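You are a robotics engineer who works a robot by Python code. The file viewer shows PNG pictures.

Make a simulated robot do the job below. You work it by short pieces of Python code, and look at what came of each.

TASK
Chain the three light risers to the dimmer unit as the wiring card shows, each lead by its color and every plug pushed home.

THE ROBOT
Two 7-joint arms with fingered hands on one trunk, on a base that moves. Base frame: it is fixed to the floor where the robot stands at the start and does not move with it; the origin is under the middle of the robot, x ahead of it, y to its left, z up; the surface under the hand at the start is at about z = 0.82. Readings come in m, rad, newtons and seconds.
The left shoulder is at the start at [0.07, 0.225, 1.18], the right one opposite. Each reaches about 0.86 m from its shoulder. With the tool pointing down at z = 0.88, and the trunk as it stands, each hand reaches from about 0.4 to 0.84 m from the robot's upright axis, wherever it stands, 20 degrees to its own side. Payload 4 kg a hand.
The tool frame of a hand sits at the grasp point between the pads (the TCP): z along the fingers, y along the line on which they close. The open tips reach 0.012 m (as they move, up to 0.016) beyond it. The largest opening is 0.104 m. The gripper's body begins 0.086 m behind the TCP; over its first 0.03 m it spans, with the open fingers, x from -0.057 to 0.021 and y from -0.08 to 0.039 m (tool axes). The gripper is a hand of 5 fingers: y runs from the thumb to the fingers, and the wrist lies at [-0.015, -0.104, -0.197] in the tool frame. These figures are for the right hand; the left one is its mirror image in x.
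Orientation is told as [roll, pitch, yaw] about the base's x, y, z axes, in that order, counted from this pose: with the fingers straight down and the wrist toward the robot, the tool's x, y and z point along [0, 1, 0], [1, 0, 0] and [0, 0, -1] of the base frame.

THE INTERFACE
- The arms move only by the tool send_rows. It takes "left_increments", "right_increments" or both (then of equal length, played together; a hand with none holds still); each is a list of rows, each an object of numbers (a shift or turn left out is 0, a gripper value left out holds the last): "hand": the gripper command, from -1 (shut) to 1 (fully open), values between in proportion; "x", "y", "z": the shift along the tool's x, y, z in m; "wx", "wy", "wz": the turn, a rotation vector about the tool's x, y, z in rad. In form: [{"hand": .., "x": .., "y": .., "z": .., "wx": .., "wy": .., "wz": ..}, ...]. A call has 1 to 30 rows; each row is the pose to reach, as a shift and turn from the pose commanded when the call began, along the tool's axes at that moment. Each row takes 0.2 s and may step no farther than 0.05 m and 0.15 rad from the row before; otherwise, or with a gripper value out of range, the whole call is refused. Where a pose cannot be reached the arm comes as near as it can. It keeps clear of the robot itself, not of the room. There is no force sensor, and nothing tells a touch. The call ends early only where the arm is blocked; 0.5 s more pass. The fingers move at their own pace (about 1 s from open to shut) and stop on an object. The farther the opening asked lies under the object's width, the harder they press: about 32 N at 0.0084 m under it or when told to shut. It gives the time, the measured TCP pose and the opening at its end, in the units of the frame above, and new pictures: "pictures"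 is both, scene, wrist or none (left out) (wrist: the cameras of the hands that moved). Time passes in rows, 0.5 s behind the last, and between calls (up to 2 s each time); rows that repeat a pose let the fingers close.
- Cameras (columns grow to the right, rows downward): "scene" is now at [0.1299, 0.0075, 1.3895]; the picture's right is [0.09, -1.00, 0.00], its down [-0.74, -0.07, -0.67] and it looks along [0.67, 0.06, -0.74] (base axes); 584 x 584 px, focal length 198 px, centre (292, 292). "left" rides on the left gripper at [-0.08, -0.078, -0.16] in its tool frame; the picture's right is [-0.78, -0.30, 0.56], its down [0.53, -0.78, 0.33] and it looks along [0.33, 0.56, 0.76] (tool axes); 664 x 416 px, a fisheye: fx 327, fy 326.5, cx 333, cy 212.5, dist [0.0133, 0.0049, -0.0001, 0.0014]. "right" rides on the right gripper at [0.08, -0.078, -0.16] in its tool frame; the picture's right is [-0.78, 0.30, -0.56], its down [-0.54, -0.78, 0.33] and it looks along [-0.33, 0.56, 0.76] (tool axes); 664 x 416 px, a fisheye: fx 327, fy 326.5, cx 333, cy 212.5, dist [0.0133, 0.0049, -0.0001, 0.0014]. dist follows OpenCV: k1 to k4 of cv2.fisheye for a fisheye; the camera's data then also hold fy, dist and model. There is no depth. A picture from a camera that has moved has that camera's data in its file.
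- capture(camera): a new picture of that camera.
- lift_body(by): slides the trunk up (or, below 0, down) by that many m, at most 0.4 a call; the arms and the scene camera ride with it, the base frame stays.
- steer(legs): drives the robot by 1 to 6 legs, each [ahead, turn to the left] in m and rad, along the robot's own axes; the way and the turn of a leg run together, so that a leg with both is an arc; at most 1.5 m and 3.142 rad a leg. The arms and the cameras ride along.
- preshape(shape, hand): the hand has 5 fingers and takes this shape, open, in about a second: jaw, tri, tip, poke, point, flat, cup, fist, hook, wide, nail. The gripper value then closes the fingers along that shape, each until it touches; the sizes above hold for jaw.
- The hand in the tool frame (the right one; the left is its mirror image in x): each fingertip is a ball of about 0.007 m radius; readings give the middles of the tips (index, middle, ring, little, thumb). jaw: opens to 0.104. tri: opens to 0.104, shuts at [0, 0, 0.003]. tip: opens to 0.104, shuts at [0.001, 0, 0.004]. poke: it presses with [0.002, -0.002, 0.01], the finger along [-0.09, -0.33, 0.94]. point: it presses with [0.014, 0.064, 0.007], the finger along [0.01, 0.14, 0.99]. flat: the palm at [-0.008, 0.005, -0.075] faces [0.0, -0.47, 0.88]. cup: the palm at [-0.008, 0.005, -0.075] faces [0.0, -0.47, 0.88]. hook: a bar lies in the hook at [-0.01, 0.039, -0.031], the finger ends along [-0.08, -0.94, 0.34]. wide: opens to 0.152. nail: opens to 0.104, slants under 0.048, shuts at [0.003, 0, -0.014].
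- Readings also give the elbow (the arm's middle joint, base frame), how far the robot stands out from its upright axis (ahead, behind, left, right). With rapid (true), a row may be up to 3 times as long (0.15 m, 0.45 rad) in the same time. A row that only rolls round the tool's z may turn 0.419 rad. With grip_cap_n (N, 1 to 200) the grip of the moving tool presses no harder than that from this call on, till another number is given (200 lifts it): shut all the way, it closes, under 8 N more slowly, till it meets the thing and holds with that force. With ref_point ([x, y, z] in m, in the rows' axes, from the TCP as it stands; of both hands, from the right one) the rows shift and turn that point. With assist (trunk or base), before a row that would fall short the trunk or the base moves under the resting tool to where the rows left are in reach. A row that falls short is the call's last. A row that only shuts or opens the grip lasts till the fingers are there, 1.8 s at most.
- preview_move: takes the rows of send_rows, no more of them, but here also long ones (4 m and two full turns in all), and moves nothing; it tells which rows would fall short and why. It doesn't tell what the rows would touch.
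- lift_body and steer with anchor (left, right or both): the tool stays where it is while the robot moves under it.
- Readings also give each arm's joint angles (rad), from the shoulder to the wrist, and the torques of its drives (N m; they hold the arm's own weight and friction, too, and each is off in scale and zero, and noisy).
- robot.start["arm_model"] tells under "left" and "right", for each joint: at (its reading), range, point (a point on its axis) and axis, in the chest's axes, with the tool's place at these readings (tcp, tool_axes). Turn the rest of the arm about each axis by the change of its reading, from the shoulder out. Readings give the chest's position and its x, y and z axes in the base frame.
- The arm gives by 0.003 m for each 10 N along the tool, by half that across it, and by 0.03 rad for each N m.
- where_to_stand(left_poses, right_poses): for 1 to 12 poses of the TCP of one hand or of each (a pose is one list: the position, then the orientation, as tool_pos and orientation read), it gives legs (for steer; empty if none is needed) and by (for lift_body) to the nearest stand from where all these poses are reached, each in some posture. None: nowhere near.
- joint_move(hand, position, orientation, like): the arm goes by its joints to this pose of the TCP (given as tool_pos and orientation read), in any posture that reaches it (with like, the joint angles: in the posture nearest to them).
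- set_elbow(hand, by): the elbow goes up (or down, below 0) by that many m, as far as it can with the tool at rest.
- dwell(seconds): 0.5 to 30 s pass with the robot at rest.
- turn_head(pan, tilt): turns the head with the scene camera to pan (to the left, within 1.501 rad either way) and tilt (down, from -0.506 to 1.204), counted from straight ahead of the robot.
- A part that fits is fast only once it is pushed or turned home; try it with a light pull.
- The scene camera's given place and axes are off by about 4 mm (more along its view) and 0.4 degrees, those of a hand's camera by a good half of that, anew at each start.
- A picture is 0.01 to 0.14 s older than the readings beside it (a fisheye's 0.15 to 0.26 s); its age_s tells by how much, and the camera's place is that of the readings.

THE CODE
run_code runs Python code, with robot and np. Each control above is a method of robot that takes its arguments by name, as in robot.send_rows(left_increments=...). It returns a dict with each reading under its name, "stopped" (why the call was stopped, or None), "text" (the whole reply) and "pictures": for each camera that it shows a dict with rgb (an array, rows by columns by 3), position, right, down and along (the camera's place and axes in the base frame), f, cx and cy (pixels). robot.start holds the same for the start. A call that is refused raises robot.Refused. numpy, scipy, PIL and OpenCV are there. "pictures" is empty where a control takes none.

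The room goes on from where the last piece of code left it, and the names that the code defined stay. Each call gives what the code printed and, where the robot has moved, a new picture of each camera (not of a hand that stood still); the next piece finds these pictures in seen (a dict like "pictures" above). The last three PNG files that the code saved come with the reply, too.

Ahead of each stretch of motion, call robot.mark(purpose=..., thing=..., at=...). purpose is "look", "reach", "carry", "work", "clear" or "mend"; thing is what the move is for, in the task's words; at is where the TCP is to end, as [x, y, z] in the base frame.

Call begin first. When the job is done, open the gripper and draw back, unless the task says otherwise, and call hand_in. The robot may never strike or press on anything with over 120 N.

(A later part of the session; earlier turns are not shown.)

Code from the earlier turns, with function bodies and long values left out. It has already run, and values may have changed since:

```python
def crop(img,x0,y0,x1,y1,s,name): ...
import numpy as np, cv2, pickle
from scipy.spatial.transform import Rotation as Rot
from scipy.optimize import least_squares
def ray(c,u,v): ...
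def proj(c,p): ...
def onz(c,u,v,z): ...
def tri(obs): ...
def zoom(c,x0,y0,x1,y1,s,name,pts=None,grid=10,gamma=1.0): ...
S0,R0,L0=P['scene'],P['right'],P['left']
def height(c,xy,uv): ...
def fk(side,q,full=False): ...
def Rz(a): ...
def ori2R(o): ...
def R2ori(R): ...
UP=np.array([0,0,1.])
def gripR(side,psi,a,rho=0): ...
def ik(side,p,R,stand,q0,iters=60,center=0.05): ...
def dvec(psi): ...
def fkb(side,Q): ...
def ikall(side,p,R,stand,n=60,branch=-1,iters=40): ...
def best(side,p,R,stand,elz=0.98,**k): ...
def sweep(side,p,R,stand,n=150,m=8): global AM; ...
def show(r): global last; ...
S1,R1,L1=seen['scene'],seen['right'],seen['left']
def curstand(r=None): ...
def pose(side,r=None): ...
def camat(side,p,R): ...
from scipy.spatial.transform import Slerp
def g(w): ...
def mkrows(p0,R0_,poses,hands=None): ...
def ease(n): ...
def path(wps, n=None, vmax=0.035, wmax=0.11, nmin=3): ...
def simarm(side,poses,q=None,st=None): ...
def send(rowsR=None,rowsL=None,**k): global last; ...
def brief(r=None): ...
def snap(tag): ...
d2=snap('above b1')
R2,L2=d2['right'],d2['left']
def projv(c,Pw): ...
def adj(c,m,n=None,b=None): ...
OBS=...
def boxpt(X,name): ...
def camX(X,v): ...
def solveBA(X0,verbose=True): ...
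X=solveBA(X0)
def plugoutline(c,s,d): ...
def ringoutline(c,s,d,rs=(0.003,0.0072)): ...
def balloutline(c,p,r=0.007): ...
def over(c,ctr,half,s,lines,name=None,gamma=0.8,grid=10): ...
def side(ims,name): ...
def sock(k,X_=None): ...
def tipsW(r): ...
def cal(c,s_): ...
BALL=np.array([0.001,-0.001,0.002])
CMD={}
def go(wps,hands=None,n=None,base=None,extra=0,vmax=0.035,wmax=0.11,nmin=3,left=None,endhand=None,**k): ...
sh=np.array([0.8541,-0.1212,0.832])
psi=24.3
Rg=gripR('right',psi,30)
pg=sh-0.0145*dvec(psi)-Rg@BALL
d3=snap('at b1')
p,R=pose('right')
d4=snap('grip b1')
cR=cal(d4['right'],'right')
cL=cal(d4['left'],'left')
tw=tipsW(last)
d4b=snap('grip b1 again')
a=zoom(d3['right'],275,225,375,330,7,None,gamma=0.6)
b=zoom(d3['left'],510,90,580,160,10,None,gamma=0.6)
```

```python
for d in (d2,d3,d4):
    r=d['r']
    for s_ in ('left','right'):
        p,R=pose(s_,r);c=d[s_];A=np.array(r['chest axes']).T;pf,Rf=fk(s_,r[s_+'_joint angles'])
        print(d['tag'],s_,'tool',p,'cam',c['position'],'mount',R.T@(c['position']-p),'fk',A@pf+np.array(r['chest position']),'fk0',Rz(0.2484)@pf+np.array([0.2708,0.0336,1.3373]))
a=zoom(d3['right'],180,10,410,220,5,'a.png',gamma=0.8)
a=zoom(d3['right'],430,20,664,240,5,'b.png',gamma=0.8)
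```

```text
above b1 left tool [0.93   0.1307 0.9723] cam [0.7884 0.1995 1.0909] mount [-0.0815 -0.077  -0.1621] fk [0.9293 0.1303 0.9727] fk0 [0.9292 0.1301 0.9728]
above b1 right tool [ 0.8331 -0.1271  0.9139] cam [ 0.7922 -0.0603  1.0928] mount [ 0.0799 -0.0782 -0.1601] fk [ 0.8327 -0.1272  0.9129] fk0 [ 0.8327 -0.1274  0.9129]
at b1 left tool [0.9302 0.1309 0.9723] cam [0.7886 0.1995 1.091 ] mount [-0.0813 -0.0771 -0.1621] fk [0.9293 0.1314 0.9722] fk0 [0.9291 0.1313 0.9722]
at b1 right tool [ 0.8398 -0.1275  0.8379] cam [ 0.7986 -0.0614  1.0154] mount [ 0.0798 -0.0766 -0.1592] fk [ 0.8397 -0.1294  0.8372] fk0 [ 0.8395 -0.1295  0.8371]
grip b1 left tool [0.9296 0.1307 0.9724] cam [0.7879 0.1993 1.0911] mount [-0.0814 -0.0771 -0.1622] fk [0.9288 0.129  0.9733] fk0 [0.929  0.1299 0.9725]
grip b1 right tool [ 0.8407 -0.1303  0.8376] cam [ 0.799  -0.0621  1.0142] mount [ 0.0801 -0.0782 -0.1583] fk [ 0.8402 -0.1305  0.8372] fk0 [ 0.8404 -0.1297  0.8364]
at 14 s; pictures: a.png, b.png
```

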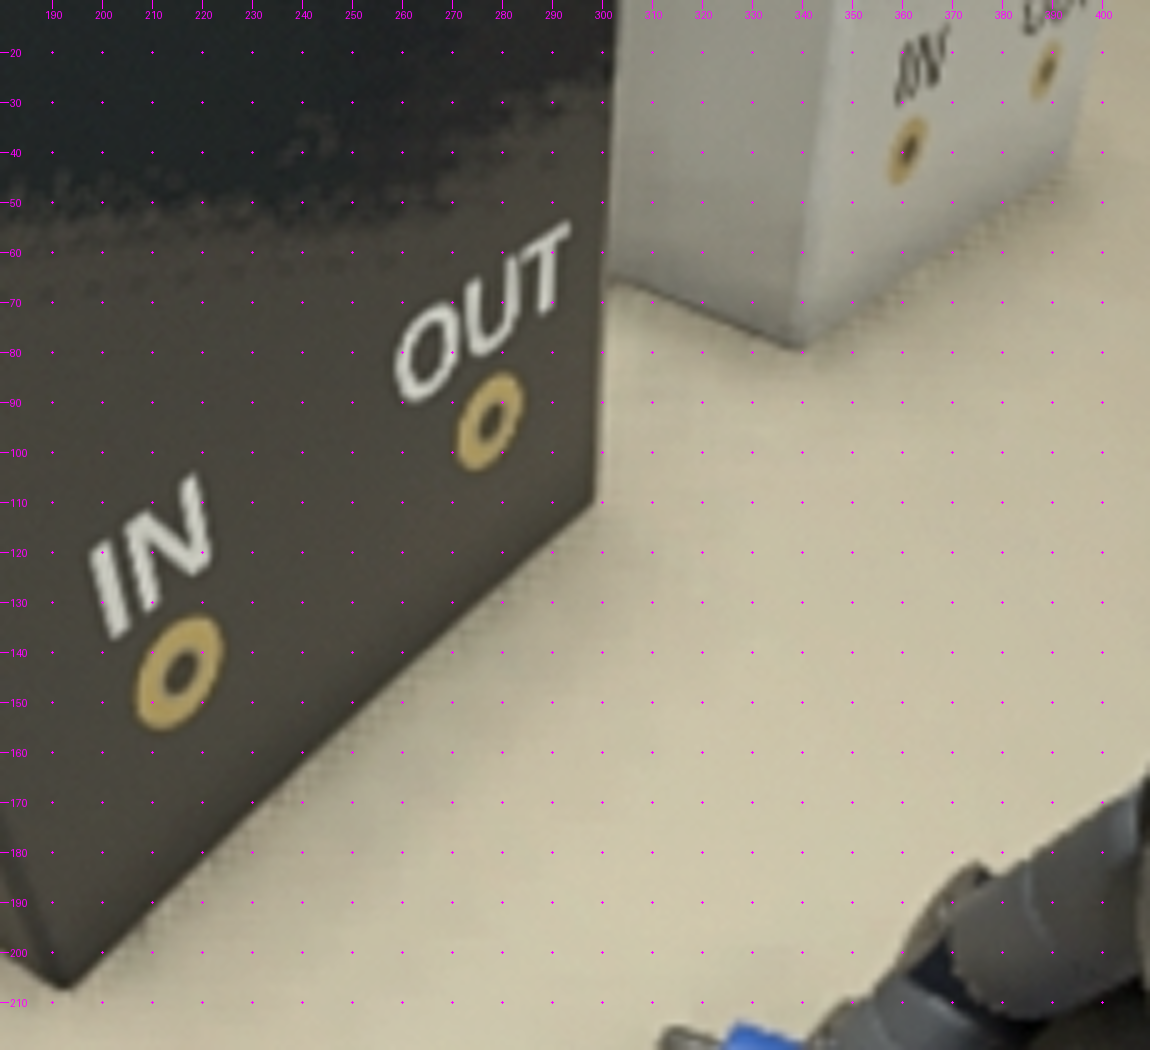

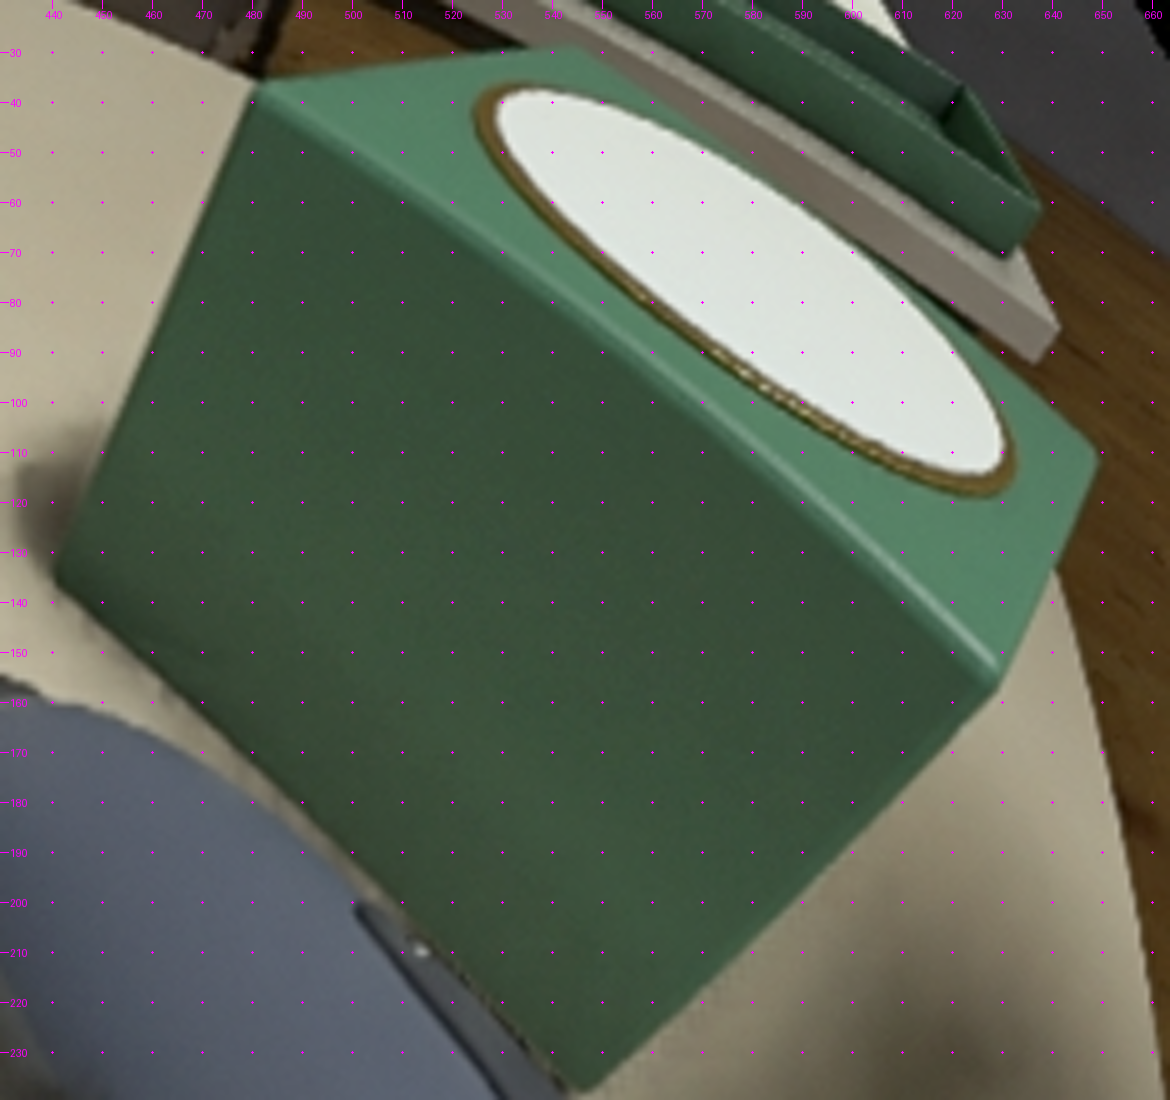

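```python
def rmean(Rs): return Rot.from_matrix(np.array(Rs)).mean().as_matrix()
Ms=[]
for r,c in ((robot.start,R0),(d2['r'],d2['right']),(d3['r'],d3['right']),(d4['r'],d4['right'])):
    Ms.append(pose('right',r)[1].T@np.c_[c['right'],c['down'],c['along']])
for r,c in ((robot.start,L0),(d2['r'],d2['left'])):
    Fm=np.diag([-1,1,1]);Ms.append(Fm@pose('left',r)[1].T@np.c_[c['right'],c['down'],c['along']]@Fm)
Mn=rmean(Ms);print(Mn)
MOUNT={'right':(np.array([0.08,-0.078,-0.1596]),Mn),'left':(np.array([-0.08,-0.078,-0.1596]),Fm@Mn@Fm)}
CH=np.array([0.2708,0.0336,1.3374]);HD=0.2484
def est(side,r,c=None,fixed=True):
    p,R=pose(side,r);ps=[p];Rs=[R]
    pf,Rf=fk(side,r[side+'_joint angles'])
    ch=np.array(r['chest position'])
    if fixed and np.abs(ch-CH).max()<0.0025: A=Rz(HD);ch=CH
    else: A=np.array(r['chest axes']).T
    ps.append(A@pf+ch);Rs.append(A@Rf)
    if c is not None:
        Rc=np.c_[c['right'],c['down'],c['along']]@MOUNT[side][1].T;Rs.append(Rc)
        Rm=rmean(Rs);ps.append(c['position']-Rm@MOUNT[side][0])
    return np.mean(ps,0),rmean(Rs)
def ecam(side,r,c):
    o=camat(side,*est(side,r,c));o['rgb']=c['rgb'];return o
VIEWS={'R0':(ecam('right',robot.start,R0),'right',1),'L0':(ecam('left',robot.start,L0),'left',1),'R1':(R1,'right',0),
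 'R2':(ecam('right',d2['r'],R2),'right',0),'L2':(ecam('left',d2['r'],L2),'left',0),'R3':(ecam('right',d3['r'],d3['right']),'right',0)}
OBS['R3']={'blk.I':(215.4,144.1),'blk.O':(277.4,93.7),'wht.I':(361.1,39.6),'wht.O':(388.8,23.5),'blk.bfl':(192.4,207.8),'blk.bfr':(298.3,110),'wht.bfl':(339,79.7),'grn.tbl':(481.3,36.5),'grn.tbr':(545,28.3),'grn.tfr':(649.5,110.5),'grn.tfl':(629.2,155.5),'grn.bbl':(440.3,135.3),'grn.bfl':(546,238.3),'b1':(289.8,265.7),'b2':(311.5,217)}
for v in OBS: OBS[v].pop('blk.tfl',None)
TIPOBS=[('R3','R3',np.array([0.0003,0.0234,0.0037]),(336,243.3)),('R3','R3',np.array([0.0002,-0.0238,0.003]),(310.3,311)),
        ('L2','R3',np.array([0.0003,0.0234,0.0037]),(538.3,121.2)),('L2','R3',np.array([0.0002,-0.0238,0.003]),(555.3,140.5))]
def toolX(X,v):
    c=adj(VIEWS[v][0],np.zeros(6),X['n'+v]);R=np.c_[c['right'],c['down'],c['along']]@MOUNT['right'][1].T
    return c['position']-R@MOUNT['right'][0],R
def solveBA(X0,verbose=True,tipw=1.0):
    X0=dict(X0)
    for v in VIEWS: X0.setdefault('n'+v,np.zeros(6))
    keys=list(X0);sz=np.cumsum([0]+[len(X0[k]) for k in keys])
    un=lambda x:{k:x[sz[i]:sz[i+1]] for i,k in enumerate(keys)}
    def res(x,detail=False):
        X=un(x);r=[];D={};C={}
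        for v,o in OBS.items():
            c=C[v]=camX(X,v);Pw=np.array([boxpt(X,k) if '.' in k else X[k] for k in o])
            e=projv(c,Pw)-np.array(list(o.values()))
            dist=np.linalg.norm(Pw-c['position'],axis=1)
            sg=np.array([0.25 if ('.' in k and len(k)==5) else 0.45+0.12/dd for k,dd in zip(o,dist)])
            r.append((e/sg[:,None]).ravel());D[v]=dict(zip(o,np.round(e,1)))
            r.append(X['n'+v]/np.array([0.0005]*3+[0.0008]*3))
        D['tips']={}
        for i,(v,vt,pt,uv) in enumerate(TIPOBS):
            p,R=toolX(X,vt);e=projv(C[v],p+R@pt)[0]-uv;r.append(e*tipw/0.8);D['tips'][i]=np.round(e,1)
        for s_ in ('right','left'): r.append(X[s_]/np.array([0.0017,0.0017,0.003,0.003,0.003,0.003]))
        r.append(X['base']/np.array([0.002,0.002,0.002]))
        return D if detail else np.concatenate(r)
    s=least_squares(res,np.concatenate([X0[k] for k in keys]),loss='soft_l1',x_scale=0.001)
    X=un(s.x)
    cov=np.linalg.pinv(s.jac.T@s.jac);sd=un(np.sqrt(np.diag(cov)))
    if verbose:
        for k in keys:
            if k[0]!='n' or verbose>1: print(k,X[k],'+-',np.round(sd[k]*1000,1))
        for v,dv in res(s.x,True).items(): print(v,{k:tuple(float(t) for t in e) for k,e in dv.items() if np.abs(e).max()>0.9 or v=='tips'})
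        print('cost',s.cost,len(s.fun))
    return X
Xa=solveBA(X,tipw=0.0);X=solveBA(X)
```

```text
[[-0.7764 -0.5345 -0.3338]
 [ 0.2963 -0.7771  0.5552]
 [-0.5562  0.3322  0.7618]]
g [0.8241 0.1364 0.0376 0.0349 0.0016] +- [1.7 0.4 0.4 0.1 0.3]
dim [0.7933 0.0551 0.166  0.0756] +- [0.9 0.8 3.1 0.6]
blk [ 0.9596 -0.1688  0.1822  0.1751] +- [1.  0.9 3.3 0.8]
wht [ 0.99   -0.3718  0.1395  0.1352] +- [1.2 1.3 4.4 1. ]
grn [ 0.7105 -0.3472 -0.222   0.106 ] +- [1.1 1.2 3.7 0.6]
right [-0.0006 -0.0013  0.0004 -0.0025  0.001  -0.0004] +- [0.9 1.  1.6 1.5 1.5 1.8]
left [ 0.0001 -0.0003  0.0038 -0.0002 -0.0021  0.0021] +- [1.2 1.  1.6 1.9 2.  1.8]
base [ 0.0008  0.0004 -0.0002] +- [1.  1.2 1.1]
b1 [ 0.8625 -0.1197  0.8285] +- [1.  1.1 2. ]
b2 [ 0.8776 -0.156   0.8276] +- [1.1 1.2 2. ]
r1 [ 0.7456 -0.0788  0.8277] +- [1.  1.1 1.9]
r2 [ 0.7801 -0.0949  0.8281] +- [1.  1.  1.9]
y1 [ 0.6658 -0.1001  0.829 ] +- [1.3 1.2 2.7]
y2 [ 0.6251 -0.1073  0.8304] +- [1.4 1.2 3. ]
R0 {'grn.bfl': (0.1, 1.1), 'wht.tbr': (-1.0, 0.2)}
L0 {}
R1 {}
R2 {}
L2 {'dim.bfl': (-0.6, -1.0), 'wht.tfl': (0.1, -1.3)}
R3 {'b1': (1.1, 0.1), 'b2': (1.4, 0.8)}
tips {0: (-0.7, -1.1), 1: (1.5, -1.2), 2: (-1.1, 1.7), 3: (-0.4, 1.2)}
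cost 33.21009757154014 295
g [0.8225 0.1364 0.0376 0.0349 0.0016] +- [1.3 0.4 0.4 0.1 0.3]
dim [0.7941 0.0545 0.1664 0.0756] +- [0.7 0.7 3.2 0.6]
blk [ 0.9605 -0.1696  0.1828  0.1752] +- [0.7 0.8 3.3 0.7]
wht [ 0.991  -0.3725  0.1403  0.1352] +- [1.  1.2 4.4 1. ]
grn [ 0.7115 -0.3482 -0.2209  0.1062] +- [0.8 1.1 3.7 0.6]
right [-0.0007 -0.0016  0.0021 -0.0029  0.0007 -0.0013] +- [0.5 0.5 1.2 1.4 1.4 1.8]
left [ 0.0007  0.0001  0.0053 -0.0003 -0.0021  0.0017] +- [1.1 0.9 1.3 1.9 2.  1.8]
base [ 0.0009  0.     -0.0005] +- [1.  1.1 1.1]
b1 [ 0.8633 -0.1204  0.8268] +- [0.8 0.9 1.7]
b2 [ 0.8785 -0.1568  0.826 ] +- [0.9 1.1 1.7]
r1 [ 0.7464 -0.0795  0.8261] +- [0.8 1.  1.6]
r2 [ 0.7809 -0.0957  0.8265] +- [0.7 0.9 1.6]
y1 [ 0.6665 -0.1009  0.8274] +- [1.1 1.1 2.5]
y2 [ 0.6259 -0.1081  0.8287] +- [1.3 1.1 2.9]
R0 {'grn.bfl': (0.1, 1.1), 'wht.tbr': (-1.0, 0.2)}
L0 {}
R1 {}
R2 {}
L2 {'dim.bfl': (-0.6, -1.0), 'wht.tfl': (0.1, -1.3)}
R3 {'b1': (1.0, 0.1), 'b2': (1.3, 0.8)}
tips {0: (-0.4, -0.6), 1: (1.6, 0.0), 2: (-0.8, 0.9), 3: (0.1, 0.4)}
cost 36.75497927370658 295
at 14 s; pictures: none, as the robot has not moved
```

```python
def cams(d): return adj(ecam('right',d['r'],d['right']),X['right']),adj(ecam('left',d['r'],d['left']),X['left'])
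cLfix=camX(X,'L2')
def cL_(d):
    o=dict(cLfix);o['rgb']=d['left']['rgb'];return o
cR3=camX(X,'R3');cR4,_=cams(d4)
print(tri([(cR3,(302.3,270)),(cLfix,(537.5,140.6))]),tri([(cR3,(342.3,284)),(cLfix,(555,131.8))]),tri([(cR4,(300.3,273.7)),(cLfix,(537.7,141.5))]))
p3,R3_=toolX(X,'R3');print(p3)
CMD['p']=p3+np.array([0.0002,-0.0003,-0.0026]);CMD['R']=R3_
sh=onz(cR4,300.3,273.7,X['g'][0]+0.0059);print(sh)
BALL=np.array([0.0012,0.0,0.003])
pg=sh-0.015*dvec(psi)-Rg@BALL;pg[2]=0.8318;print(pg,CMD['p'])
robot.mark(purpose='mend',thing='blue lead, first plug: grip lower',at=[float(x) for x in pg])
pa=[(CMD['p']+UP*0.001,CMD['R']),(CMD['p']+UP*0.001,CMD['R']),((CMD['p']+pg)/2,Rg),(pg,Rg)]
r=send(mkrows(CMD['p'],CMD['R'],pa,[g(0.026)]*4));CMD['p'],CMD['R']=pg,Rg;brief()
d5=snap('at b1 low');print(est('right',d5['r'],d5['right'])[0])
def look(d,lines3,ctr3,gam=0.7,name='a.png',hr=50,hl=35,left=None):
    cR=cams(d)[0];cL=left if left is not None else cL_(d)
    ims=[]
    for c,h,s in ((cR,hr,int(700/2/hr)),(cL,hl,int(700/2/hl))):
        ims.append(over(c,projv(c,ctr3)[0],h,s,lines3(c),gamma=gam))
    side(ims,name)
look(d5,lambda c:plugoutline(c,sh,dvec(psi)),sh-0.012*dvec(psi))
```

```text
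(array([ 0.8556, -0.1231,  0.8278]), [array([0.2, 0.2]), array([-0.2, -0. ])]) (array([ 0.8323, -0.1342,  0.8257]), [array([-0.3, -0.3]), array([ 0.2, -0. ])]) (array([ 0.8554, -0.1219,  0.8273]), [array([0.1, 0.1]), array([-0., -0.])])
[ 0.8402 -0.1283  0.838 ]
[ 0.8551 -0.1216  0.8284]
[ 0.8391 -0.1288  0.8318] [ 0.8404 -0.1286  0.8354]
t 15.3 stop None p [0.8397, -0.1285, 0.8329] o [0.527, 0.004, -1.141] w 0.0264
  q [0.583, 0.763, -1.351, 1.655, 0.01, -1.429, 2.768] tau [9.29, 6.86, 3.82, 2.78, -0.22, -0.39, -0.14] el [0.586, -0.3391, 1.1277] chest [0.2706, 0.0329, 1.3378]
  tips [-0.0006, 0.0209, 0.0045] [0.0007, -0.0218, 0.0041]
[ 0.8397 -0.1282  0.8321]
at 15 s; pictures: scene, right, a.png
```

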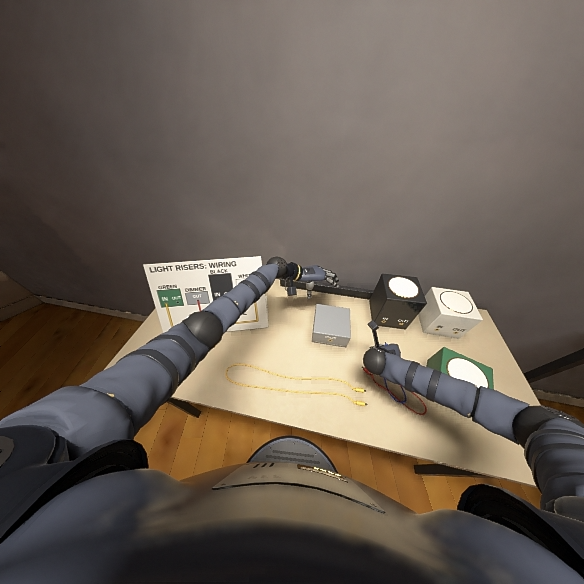

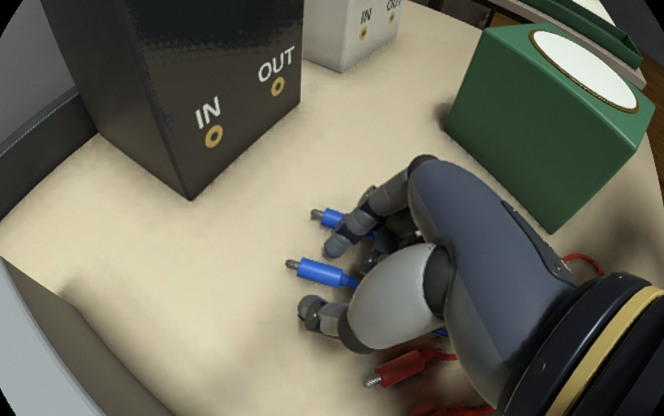

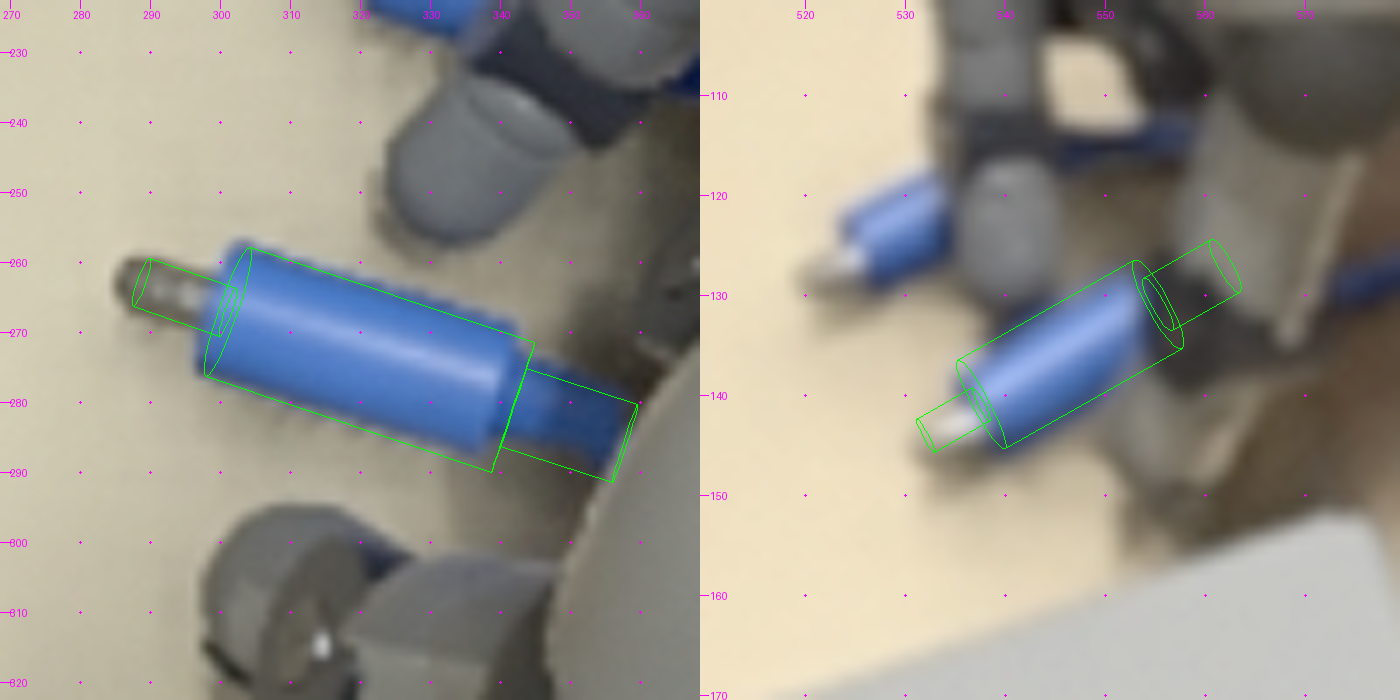

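```python
def cmd(): return CMD['p'].copy(),CMD['R'].copy()
p,R=cmd();p=p+R@np.array([0,0.001,0])-UP*0.0007
r=go([(p,R)],n=1,base=cmd(),endhand=-1,grip_cap_n=7)
d6=snap('grip b1 low');print(est('right',d6['r'],d6['right'])[0])
look(d6,lambda c:plugoutline(c,sh,dvec(psi)),sh-0.012*dvec(psi))
```

```text
rows 2 err mm [ 0.6 -0.7  0.5] mrad [ 7.2 -3.8  5.7]
t 16.2 stop None p [0.8402, -0.1304, 0.8316] o [0.53, 0.005, -1.141] w 0.0151
  q [0.581, 0.764, -1.349, 1.653, 0.009, -1.428, 2.768] tau [8.89, 6.41, 3.1, 2.41, -0.07, -0.35, -0.19] el [0.586, -0.3391, 1.1277] chest [0.2705, 0.033, 1.3378]
  tips [0.0, 0.0145, 0.0043] [0.0013, -0.0162, 0.0027]
[ 0.84   -0.1298  0.8315]
at 16 s; pictures: scene, right, a.png
```

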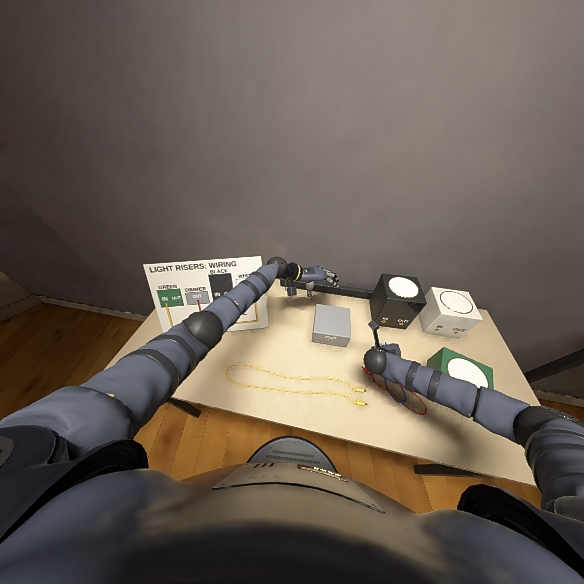

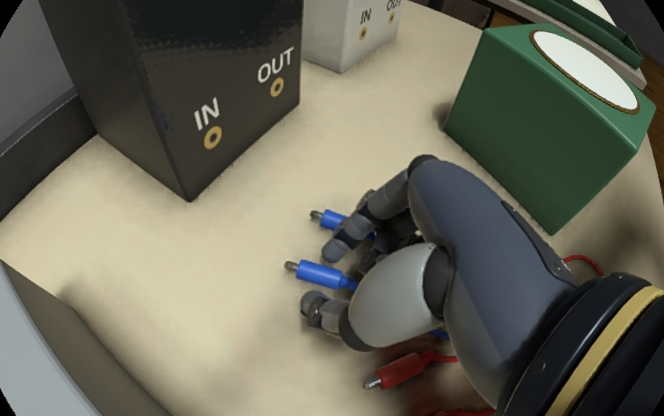

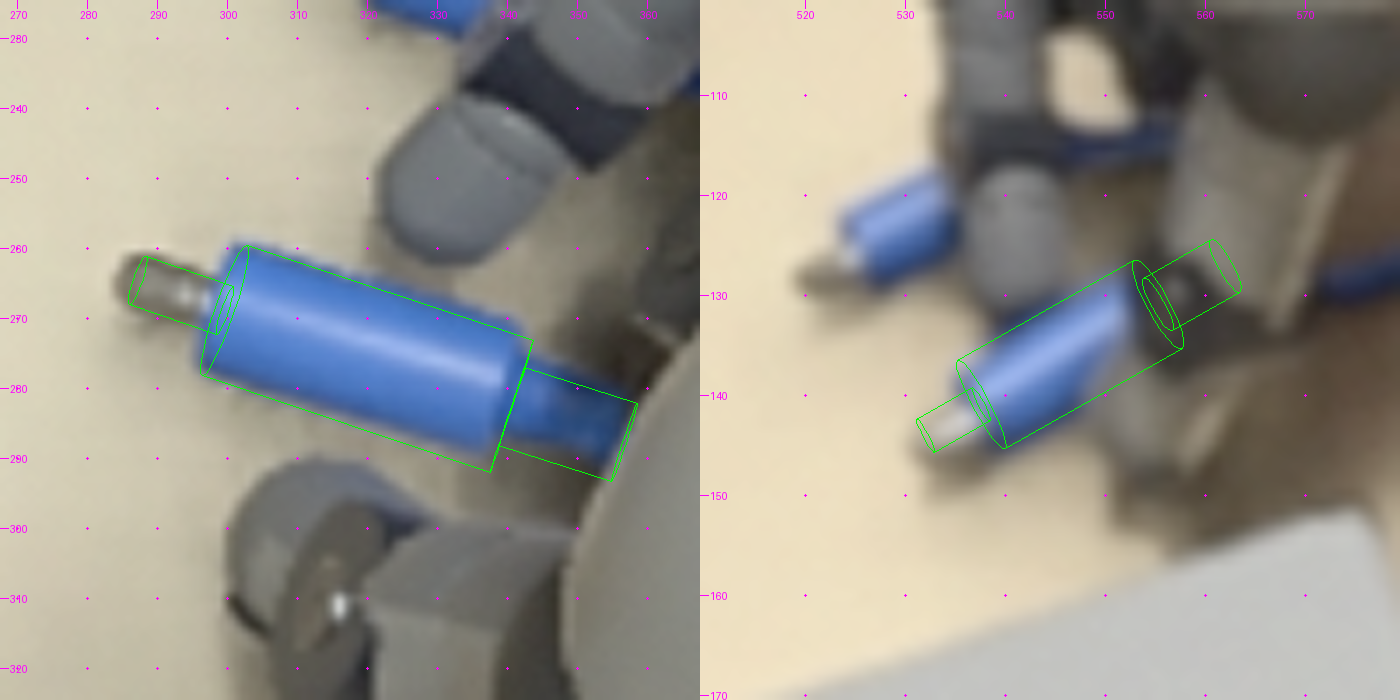

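```python
r=robot.dwell(seconds=0.8);last=r;brief()
d7=snap('grip b1 low2');print(est('right',d7['r'],d7['right'])[0])
look(d7,lambda c:plugoutline(c,sh,dvec(psi)),sh-0.012*dvec(psi))
```

```text
t 17.0 stop None p [0.8401, -0.1303, 0.8313] o [0.527, 0.004, -1.139] w 0.0054
  q [0.581, 0.764, -1.351, 1.653, 0.009, -1.426, 2.768] tau [8.99, 6.11, 3.53, 2.23, -0.17, -0.36, -0.14] el [0.586, -0.3391, 1.1277] chest [0.2705, 0.0329, 1.3377]
  tips [0.0022, 0.0088, 0.0042] [0.0007, -0.0121, 0.0027]
[ 0.8397 -0.1297  0.8311]
at 17 s; pictures: scene, right, a.png
```

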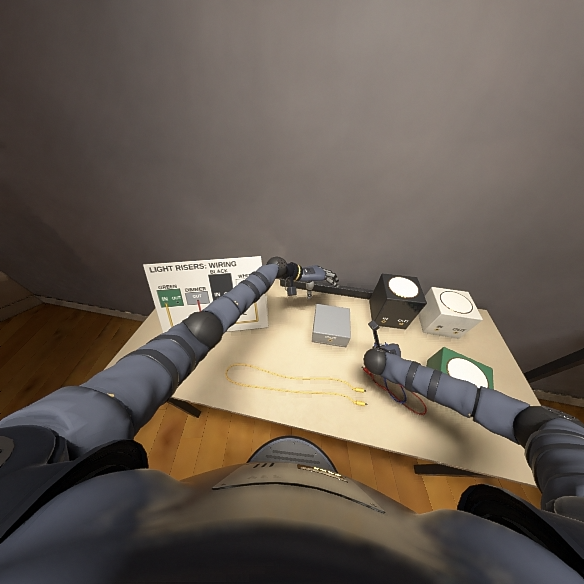

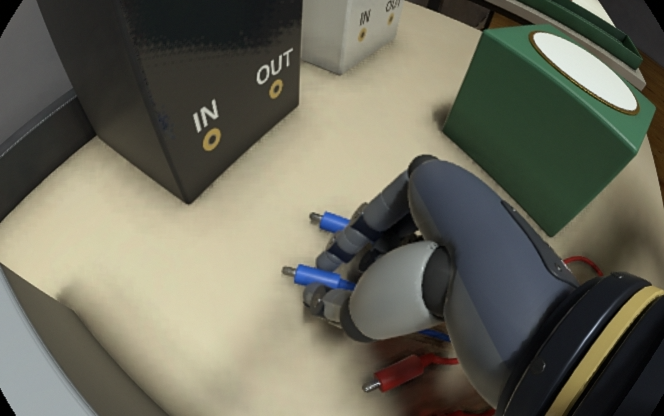

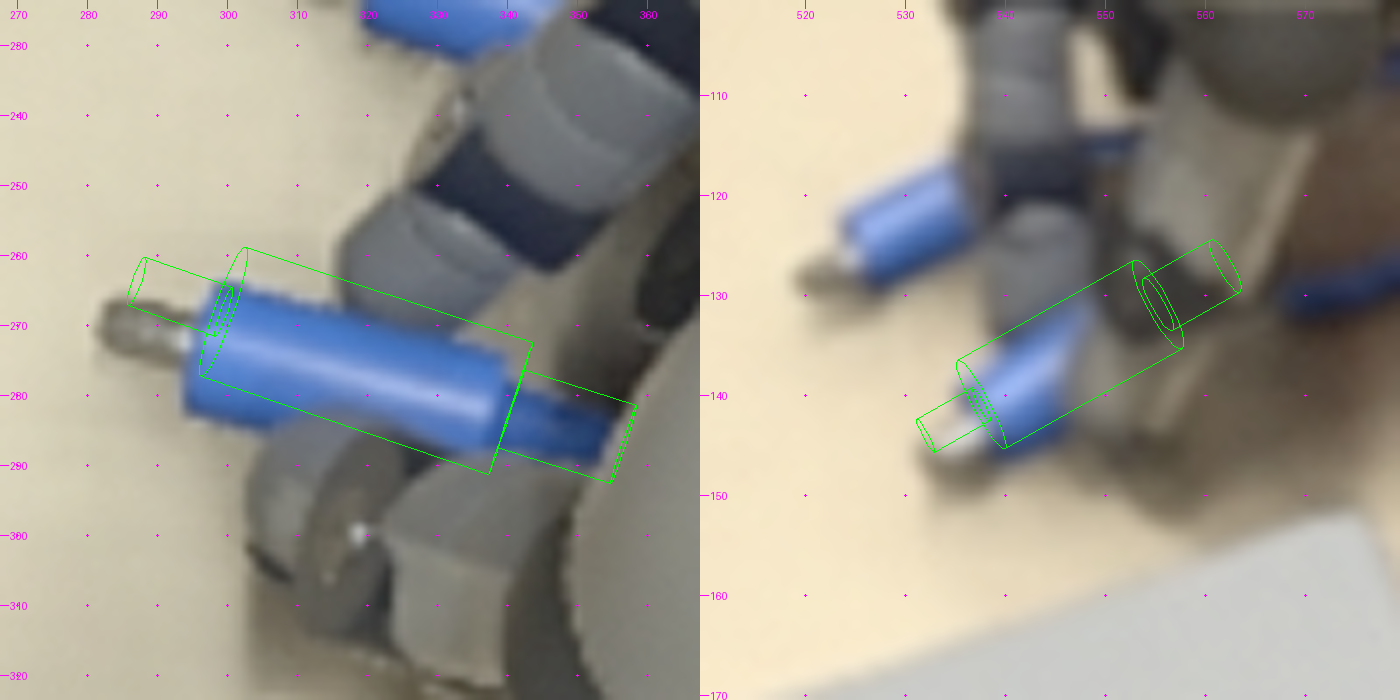

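```python
s,n_=sock('blk.O');print(s,n_)
psiS=np.degrees(X['blk'][2])
Ri=gripR('right',psiS,30)
shT=np.array([0.0012,-0.0015,0.003])+0.015*np.array([np.cos(np.radians(30)),0,np.sin(np.radians(30))])
pp=s-(0.008+0.018)*n_-Ri@shT;print(pp)
robot.mark(purpose='carry',thing='blue plug to black OUT',at=[float(x) for x in pp])
p,R=cmd()
r=go([(p+UP*0.012,R),(p*0.6+pp*0.4+UP*0.016,Slerp([0,1],Rot.from_matrix([R,Ri]))(0.4).as_matrix()),(pp,Ri)],base=cmd(),n=10)
d8=snap('pre bO');pe,Re=est('right',d8['r'],d8['right']);print(pe)
dT=np.array([np.cos(np.radians(30)),0,np.sin(np.radians(30))])
look(d8,lambda c:plugoutline(c,pe+Re@shT,Re@dT)+ringoutline(c,s,n_),s-0.025*n_)
```

```text
[ 0.9653 -0.2042  0.8602] [0.9833 0.1818 0.    ]
[ 0.9227 -0.2136  0.8622]
rows 10 err mm [ 0.5 -0.6 -0.7] mrad [4.1 5.4 7. ]
t 19.4 stop None p [0.9232, -0.2142, 0.8615] o [0.519, 0.005, -1.381] w 0.0047
  q [0.674, 0.794, -1.211, 1.438, 0.187, -1.388, 2.691] tau [12.97, 7.05, 4.92, 2.54, -0.76, -0.29, -0.03] el [0.6027, -0.3458, 1.1501] chest [0.2708, 0.033, 1.3375]
  tips [0.0011, 0.0087, 0.0053] [0.0014, -0.0125, 0.0033]
[ 0.923  -0.2147  0.8612]
at 19 s; pictures: scene, right, a.png
```

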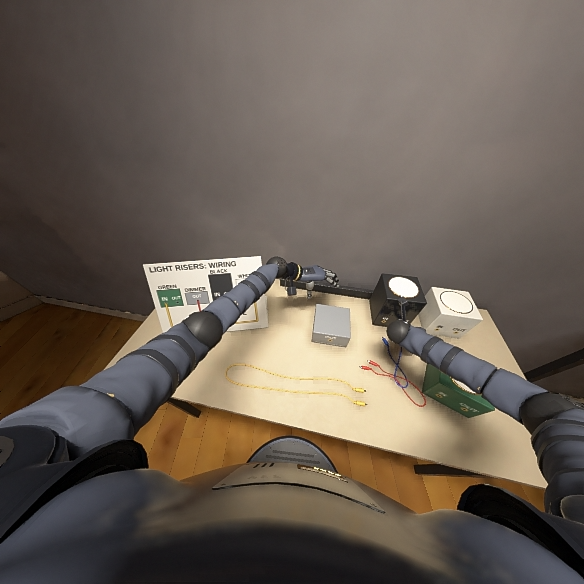

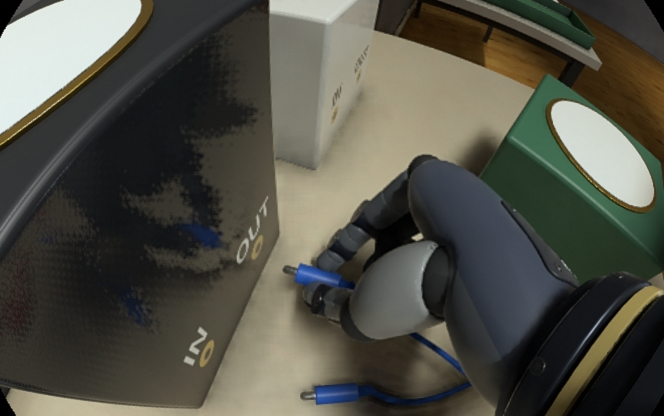

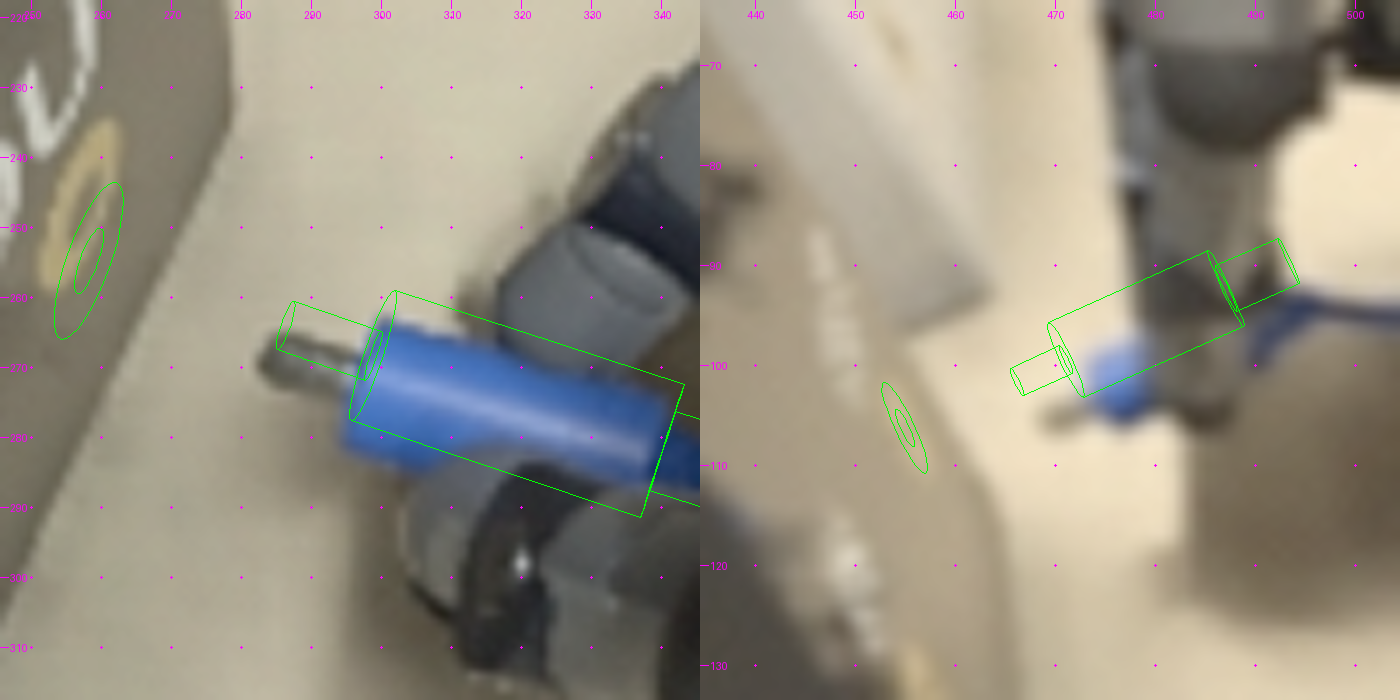

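```python
d8b=snap('pre bO b');print(d8b['right']['age_s'],d8['right']['age_s'],d8b['right']['position'],d8['right']['position'])
c=robot.capture(camera='right');print(c['text'],c['taken'])
look(d8b,lambda c:plugoutline(c,pe+Re@shT,Re@dT)+ringoutline(c,s,n_),s-0.025*n_)
```

```text
0.226 0.226 [ 0.8996 -0.1414  1.0394] [ 0.8996 -0.1414  1.0394]
taken
at 19 s; pictures: a.png
```

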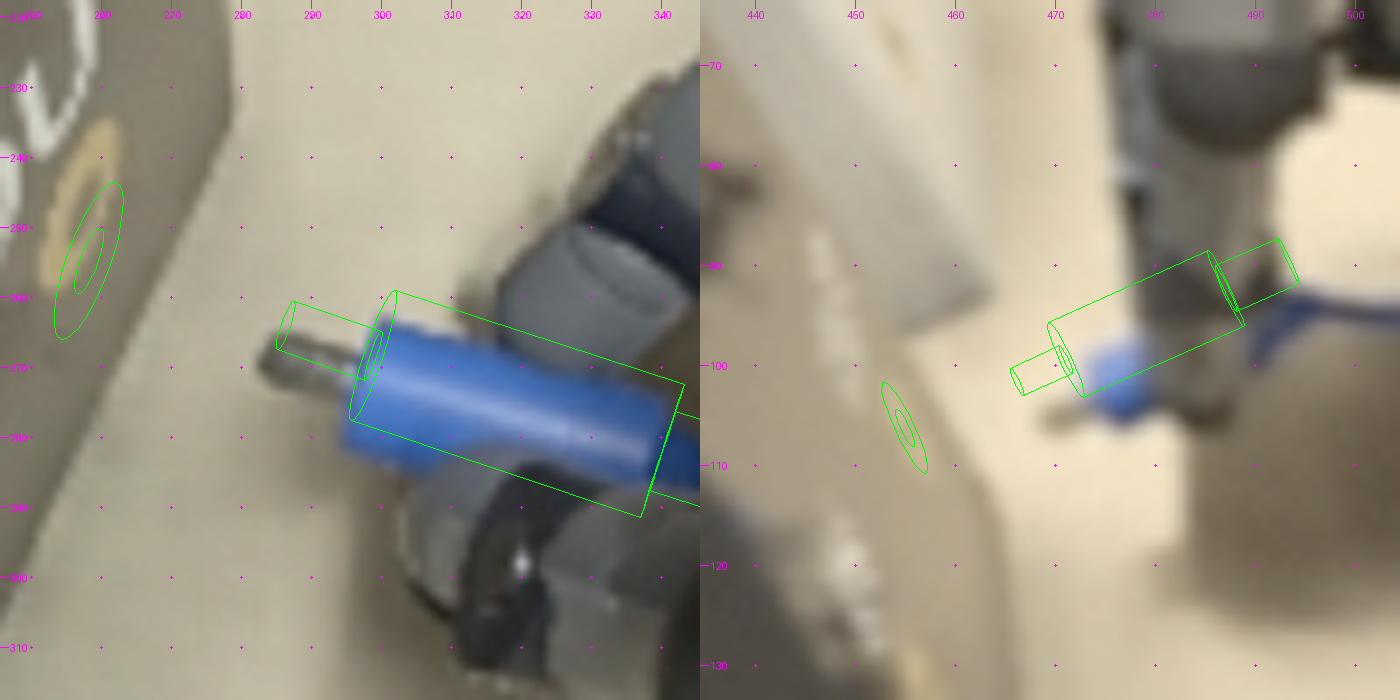

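```python
last=robot.dwell(seconds=0.5);brief()
d9=snap('pre bO settled');pe,Re=est('right',d9['r'],d9['right']);print(pe)
look(d9,lambda c:plugoutline(c,pe+Re@shT,Re@dT)+ringoutline(c,s,n_),s-0.022*n_,hr=45,hl=25)
zoom(d7['right'],180,10,410,220,5,'b.png',gamma=0.8)
zoom(d9['right'],180,50,390,416,4,'c.png',gamma=0.8)
```

```text
t 19.9 stop None p [0.9231, -0.214, 0.8615] o [0.52, 0.005, -1.381] w 0.0047
  q [0.674, 0.794, -1.211, 1.438, 0.187, -1.389, 2.691] tau [12.82, 7.02, 4.8, 2.81, -0.79, -0.4, 0.0] el [0.6027, -0.3458, 1.1501] chest [0.2707, 0.033, 1.3375]
  tips [0.0011, 0.0087, 0.0053] [0.0014, -0.0125, 0.0033]
[ 0.9229 -0.2146  0.8612]
at 20 s; pictures: scene, a.png, b.png, c.png
```

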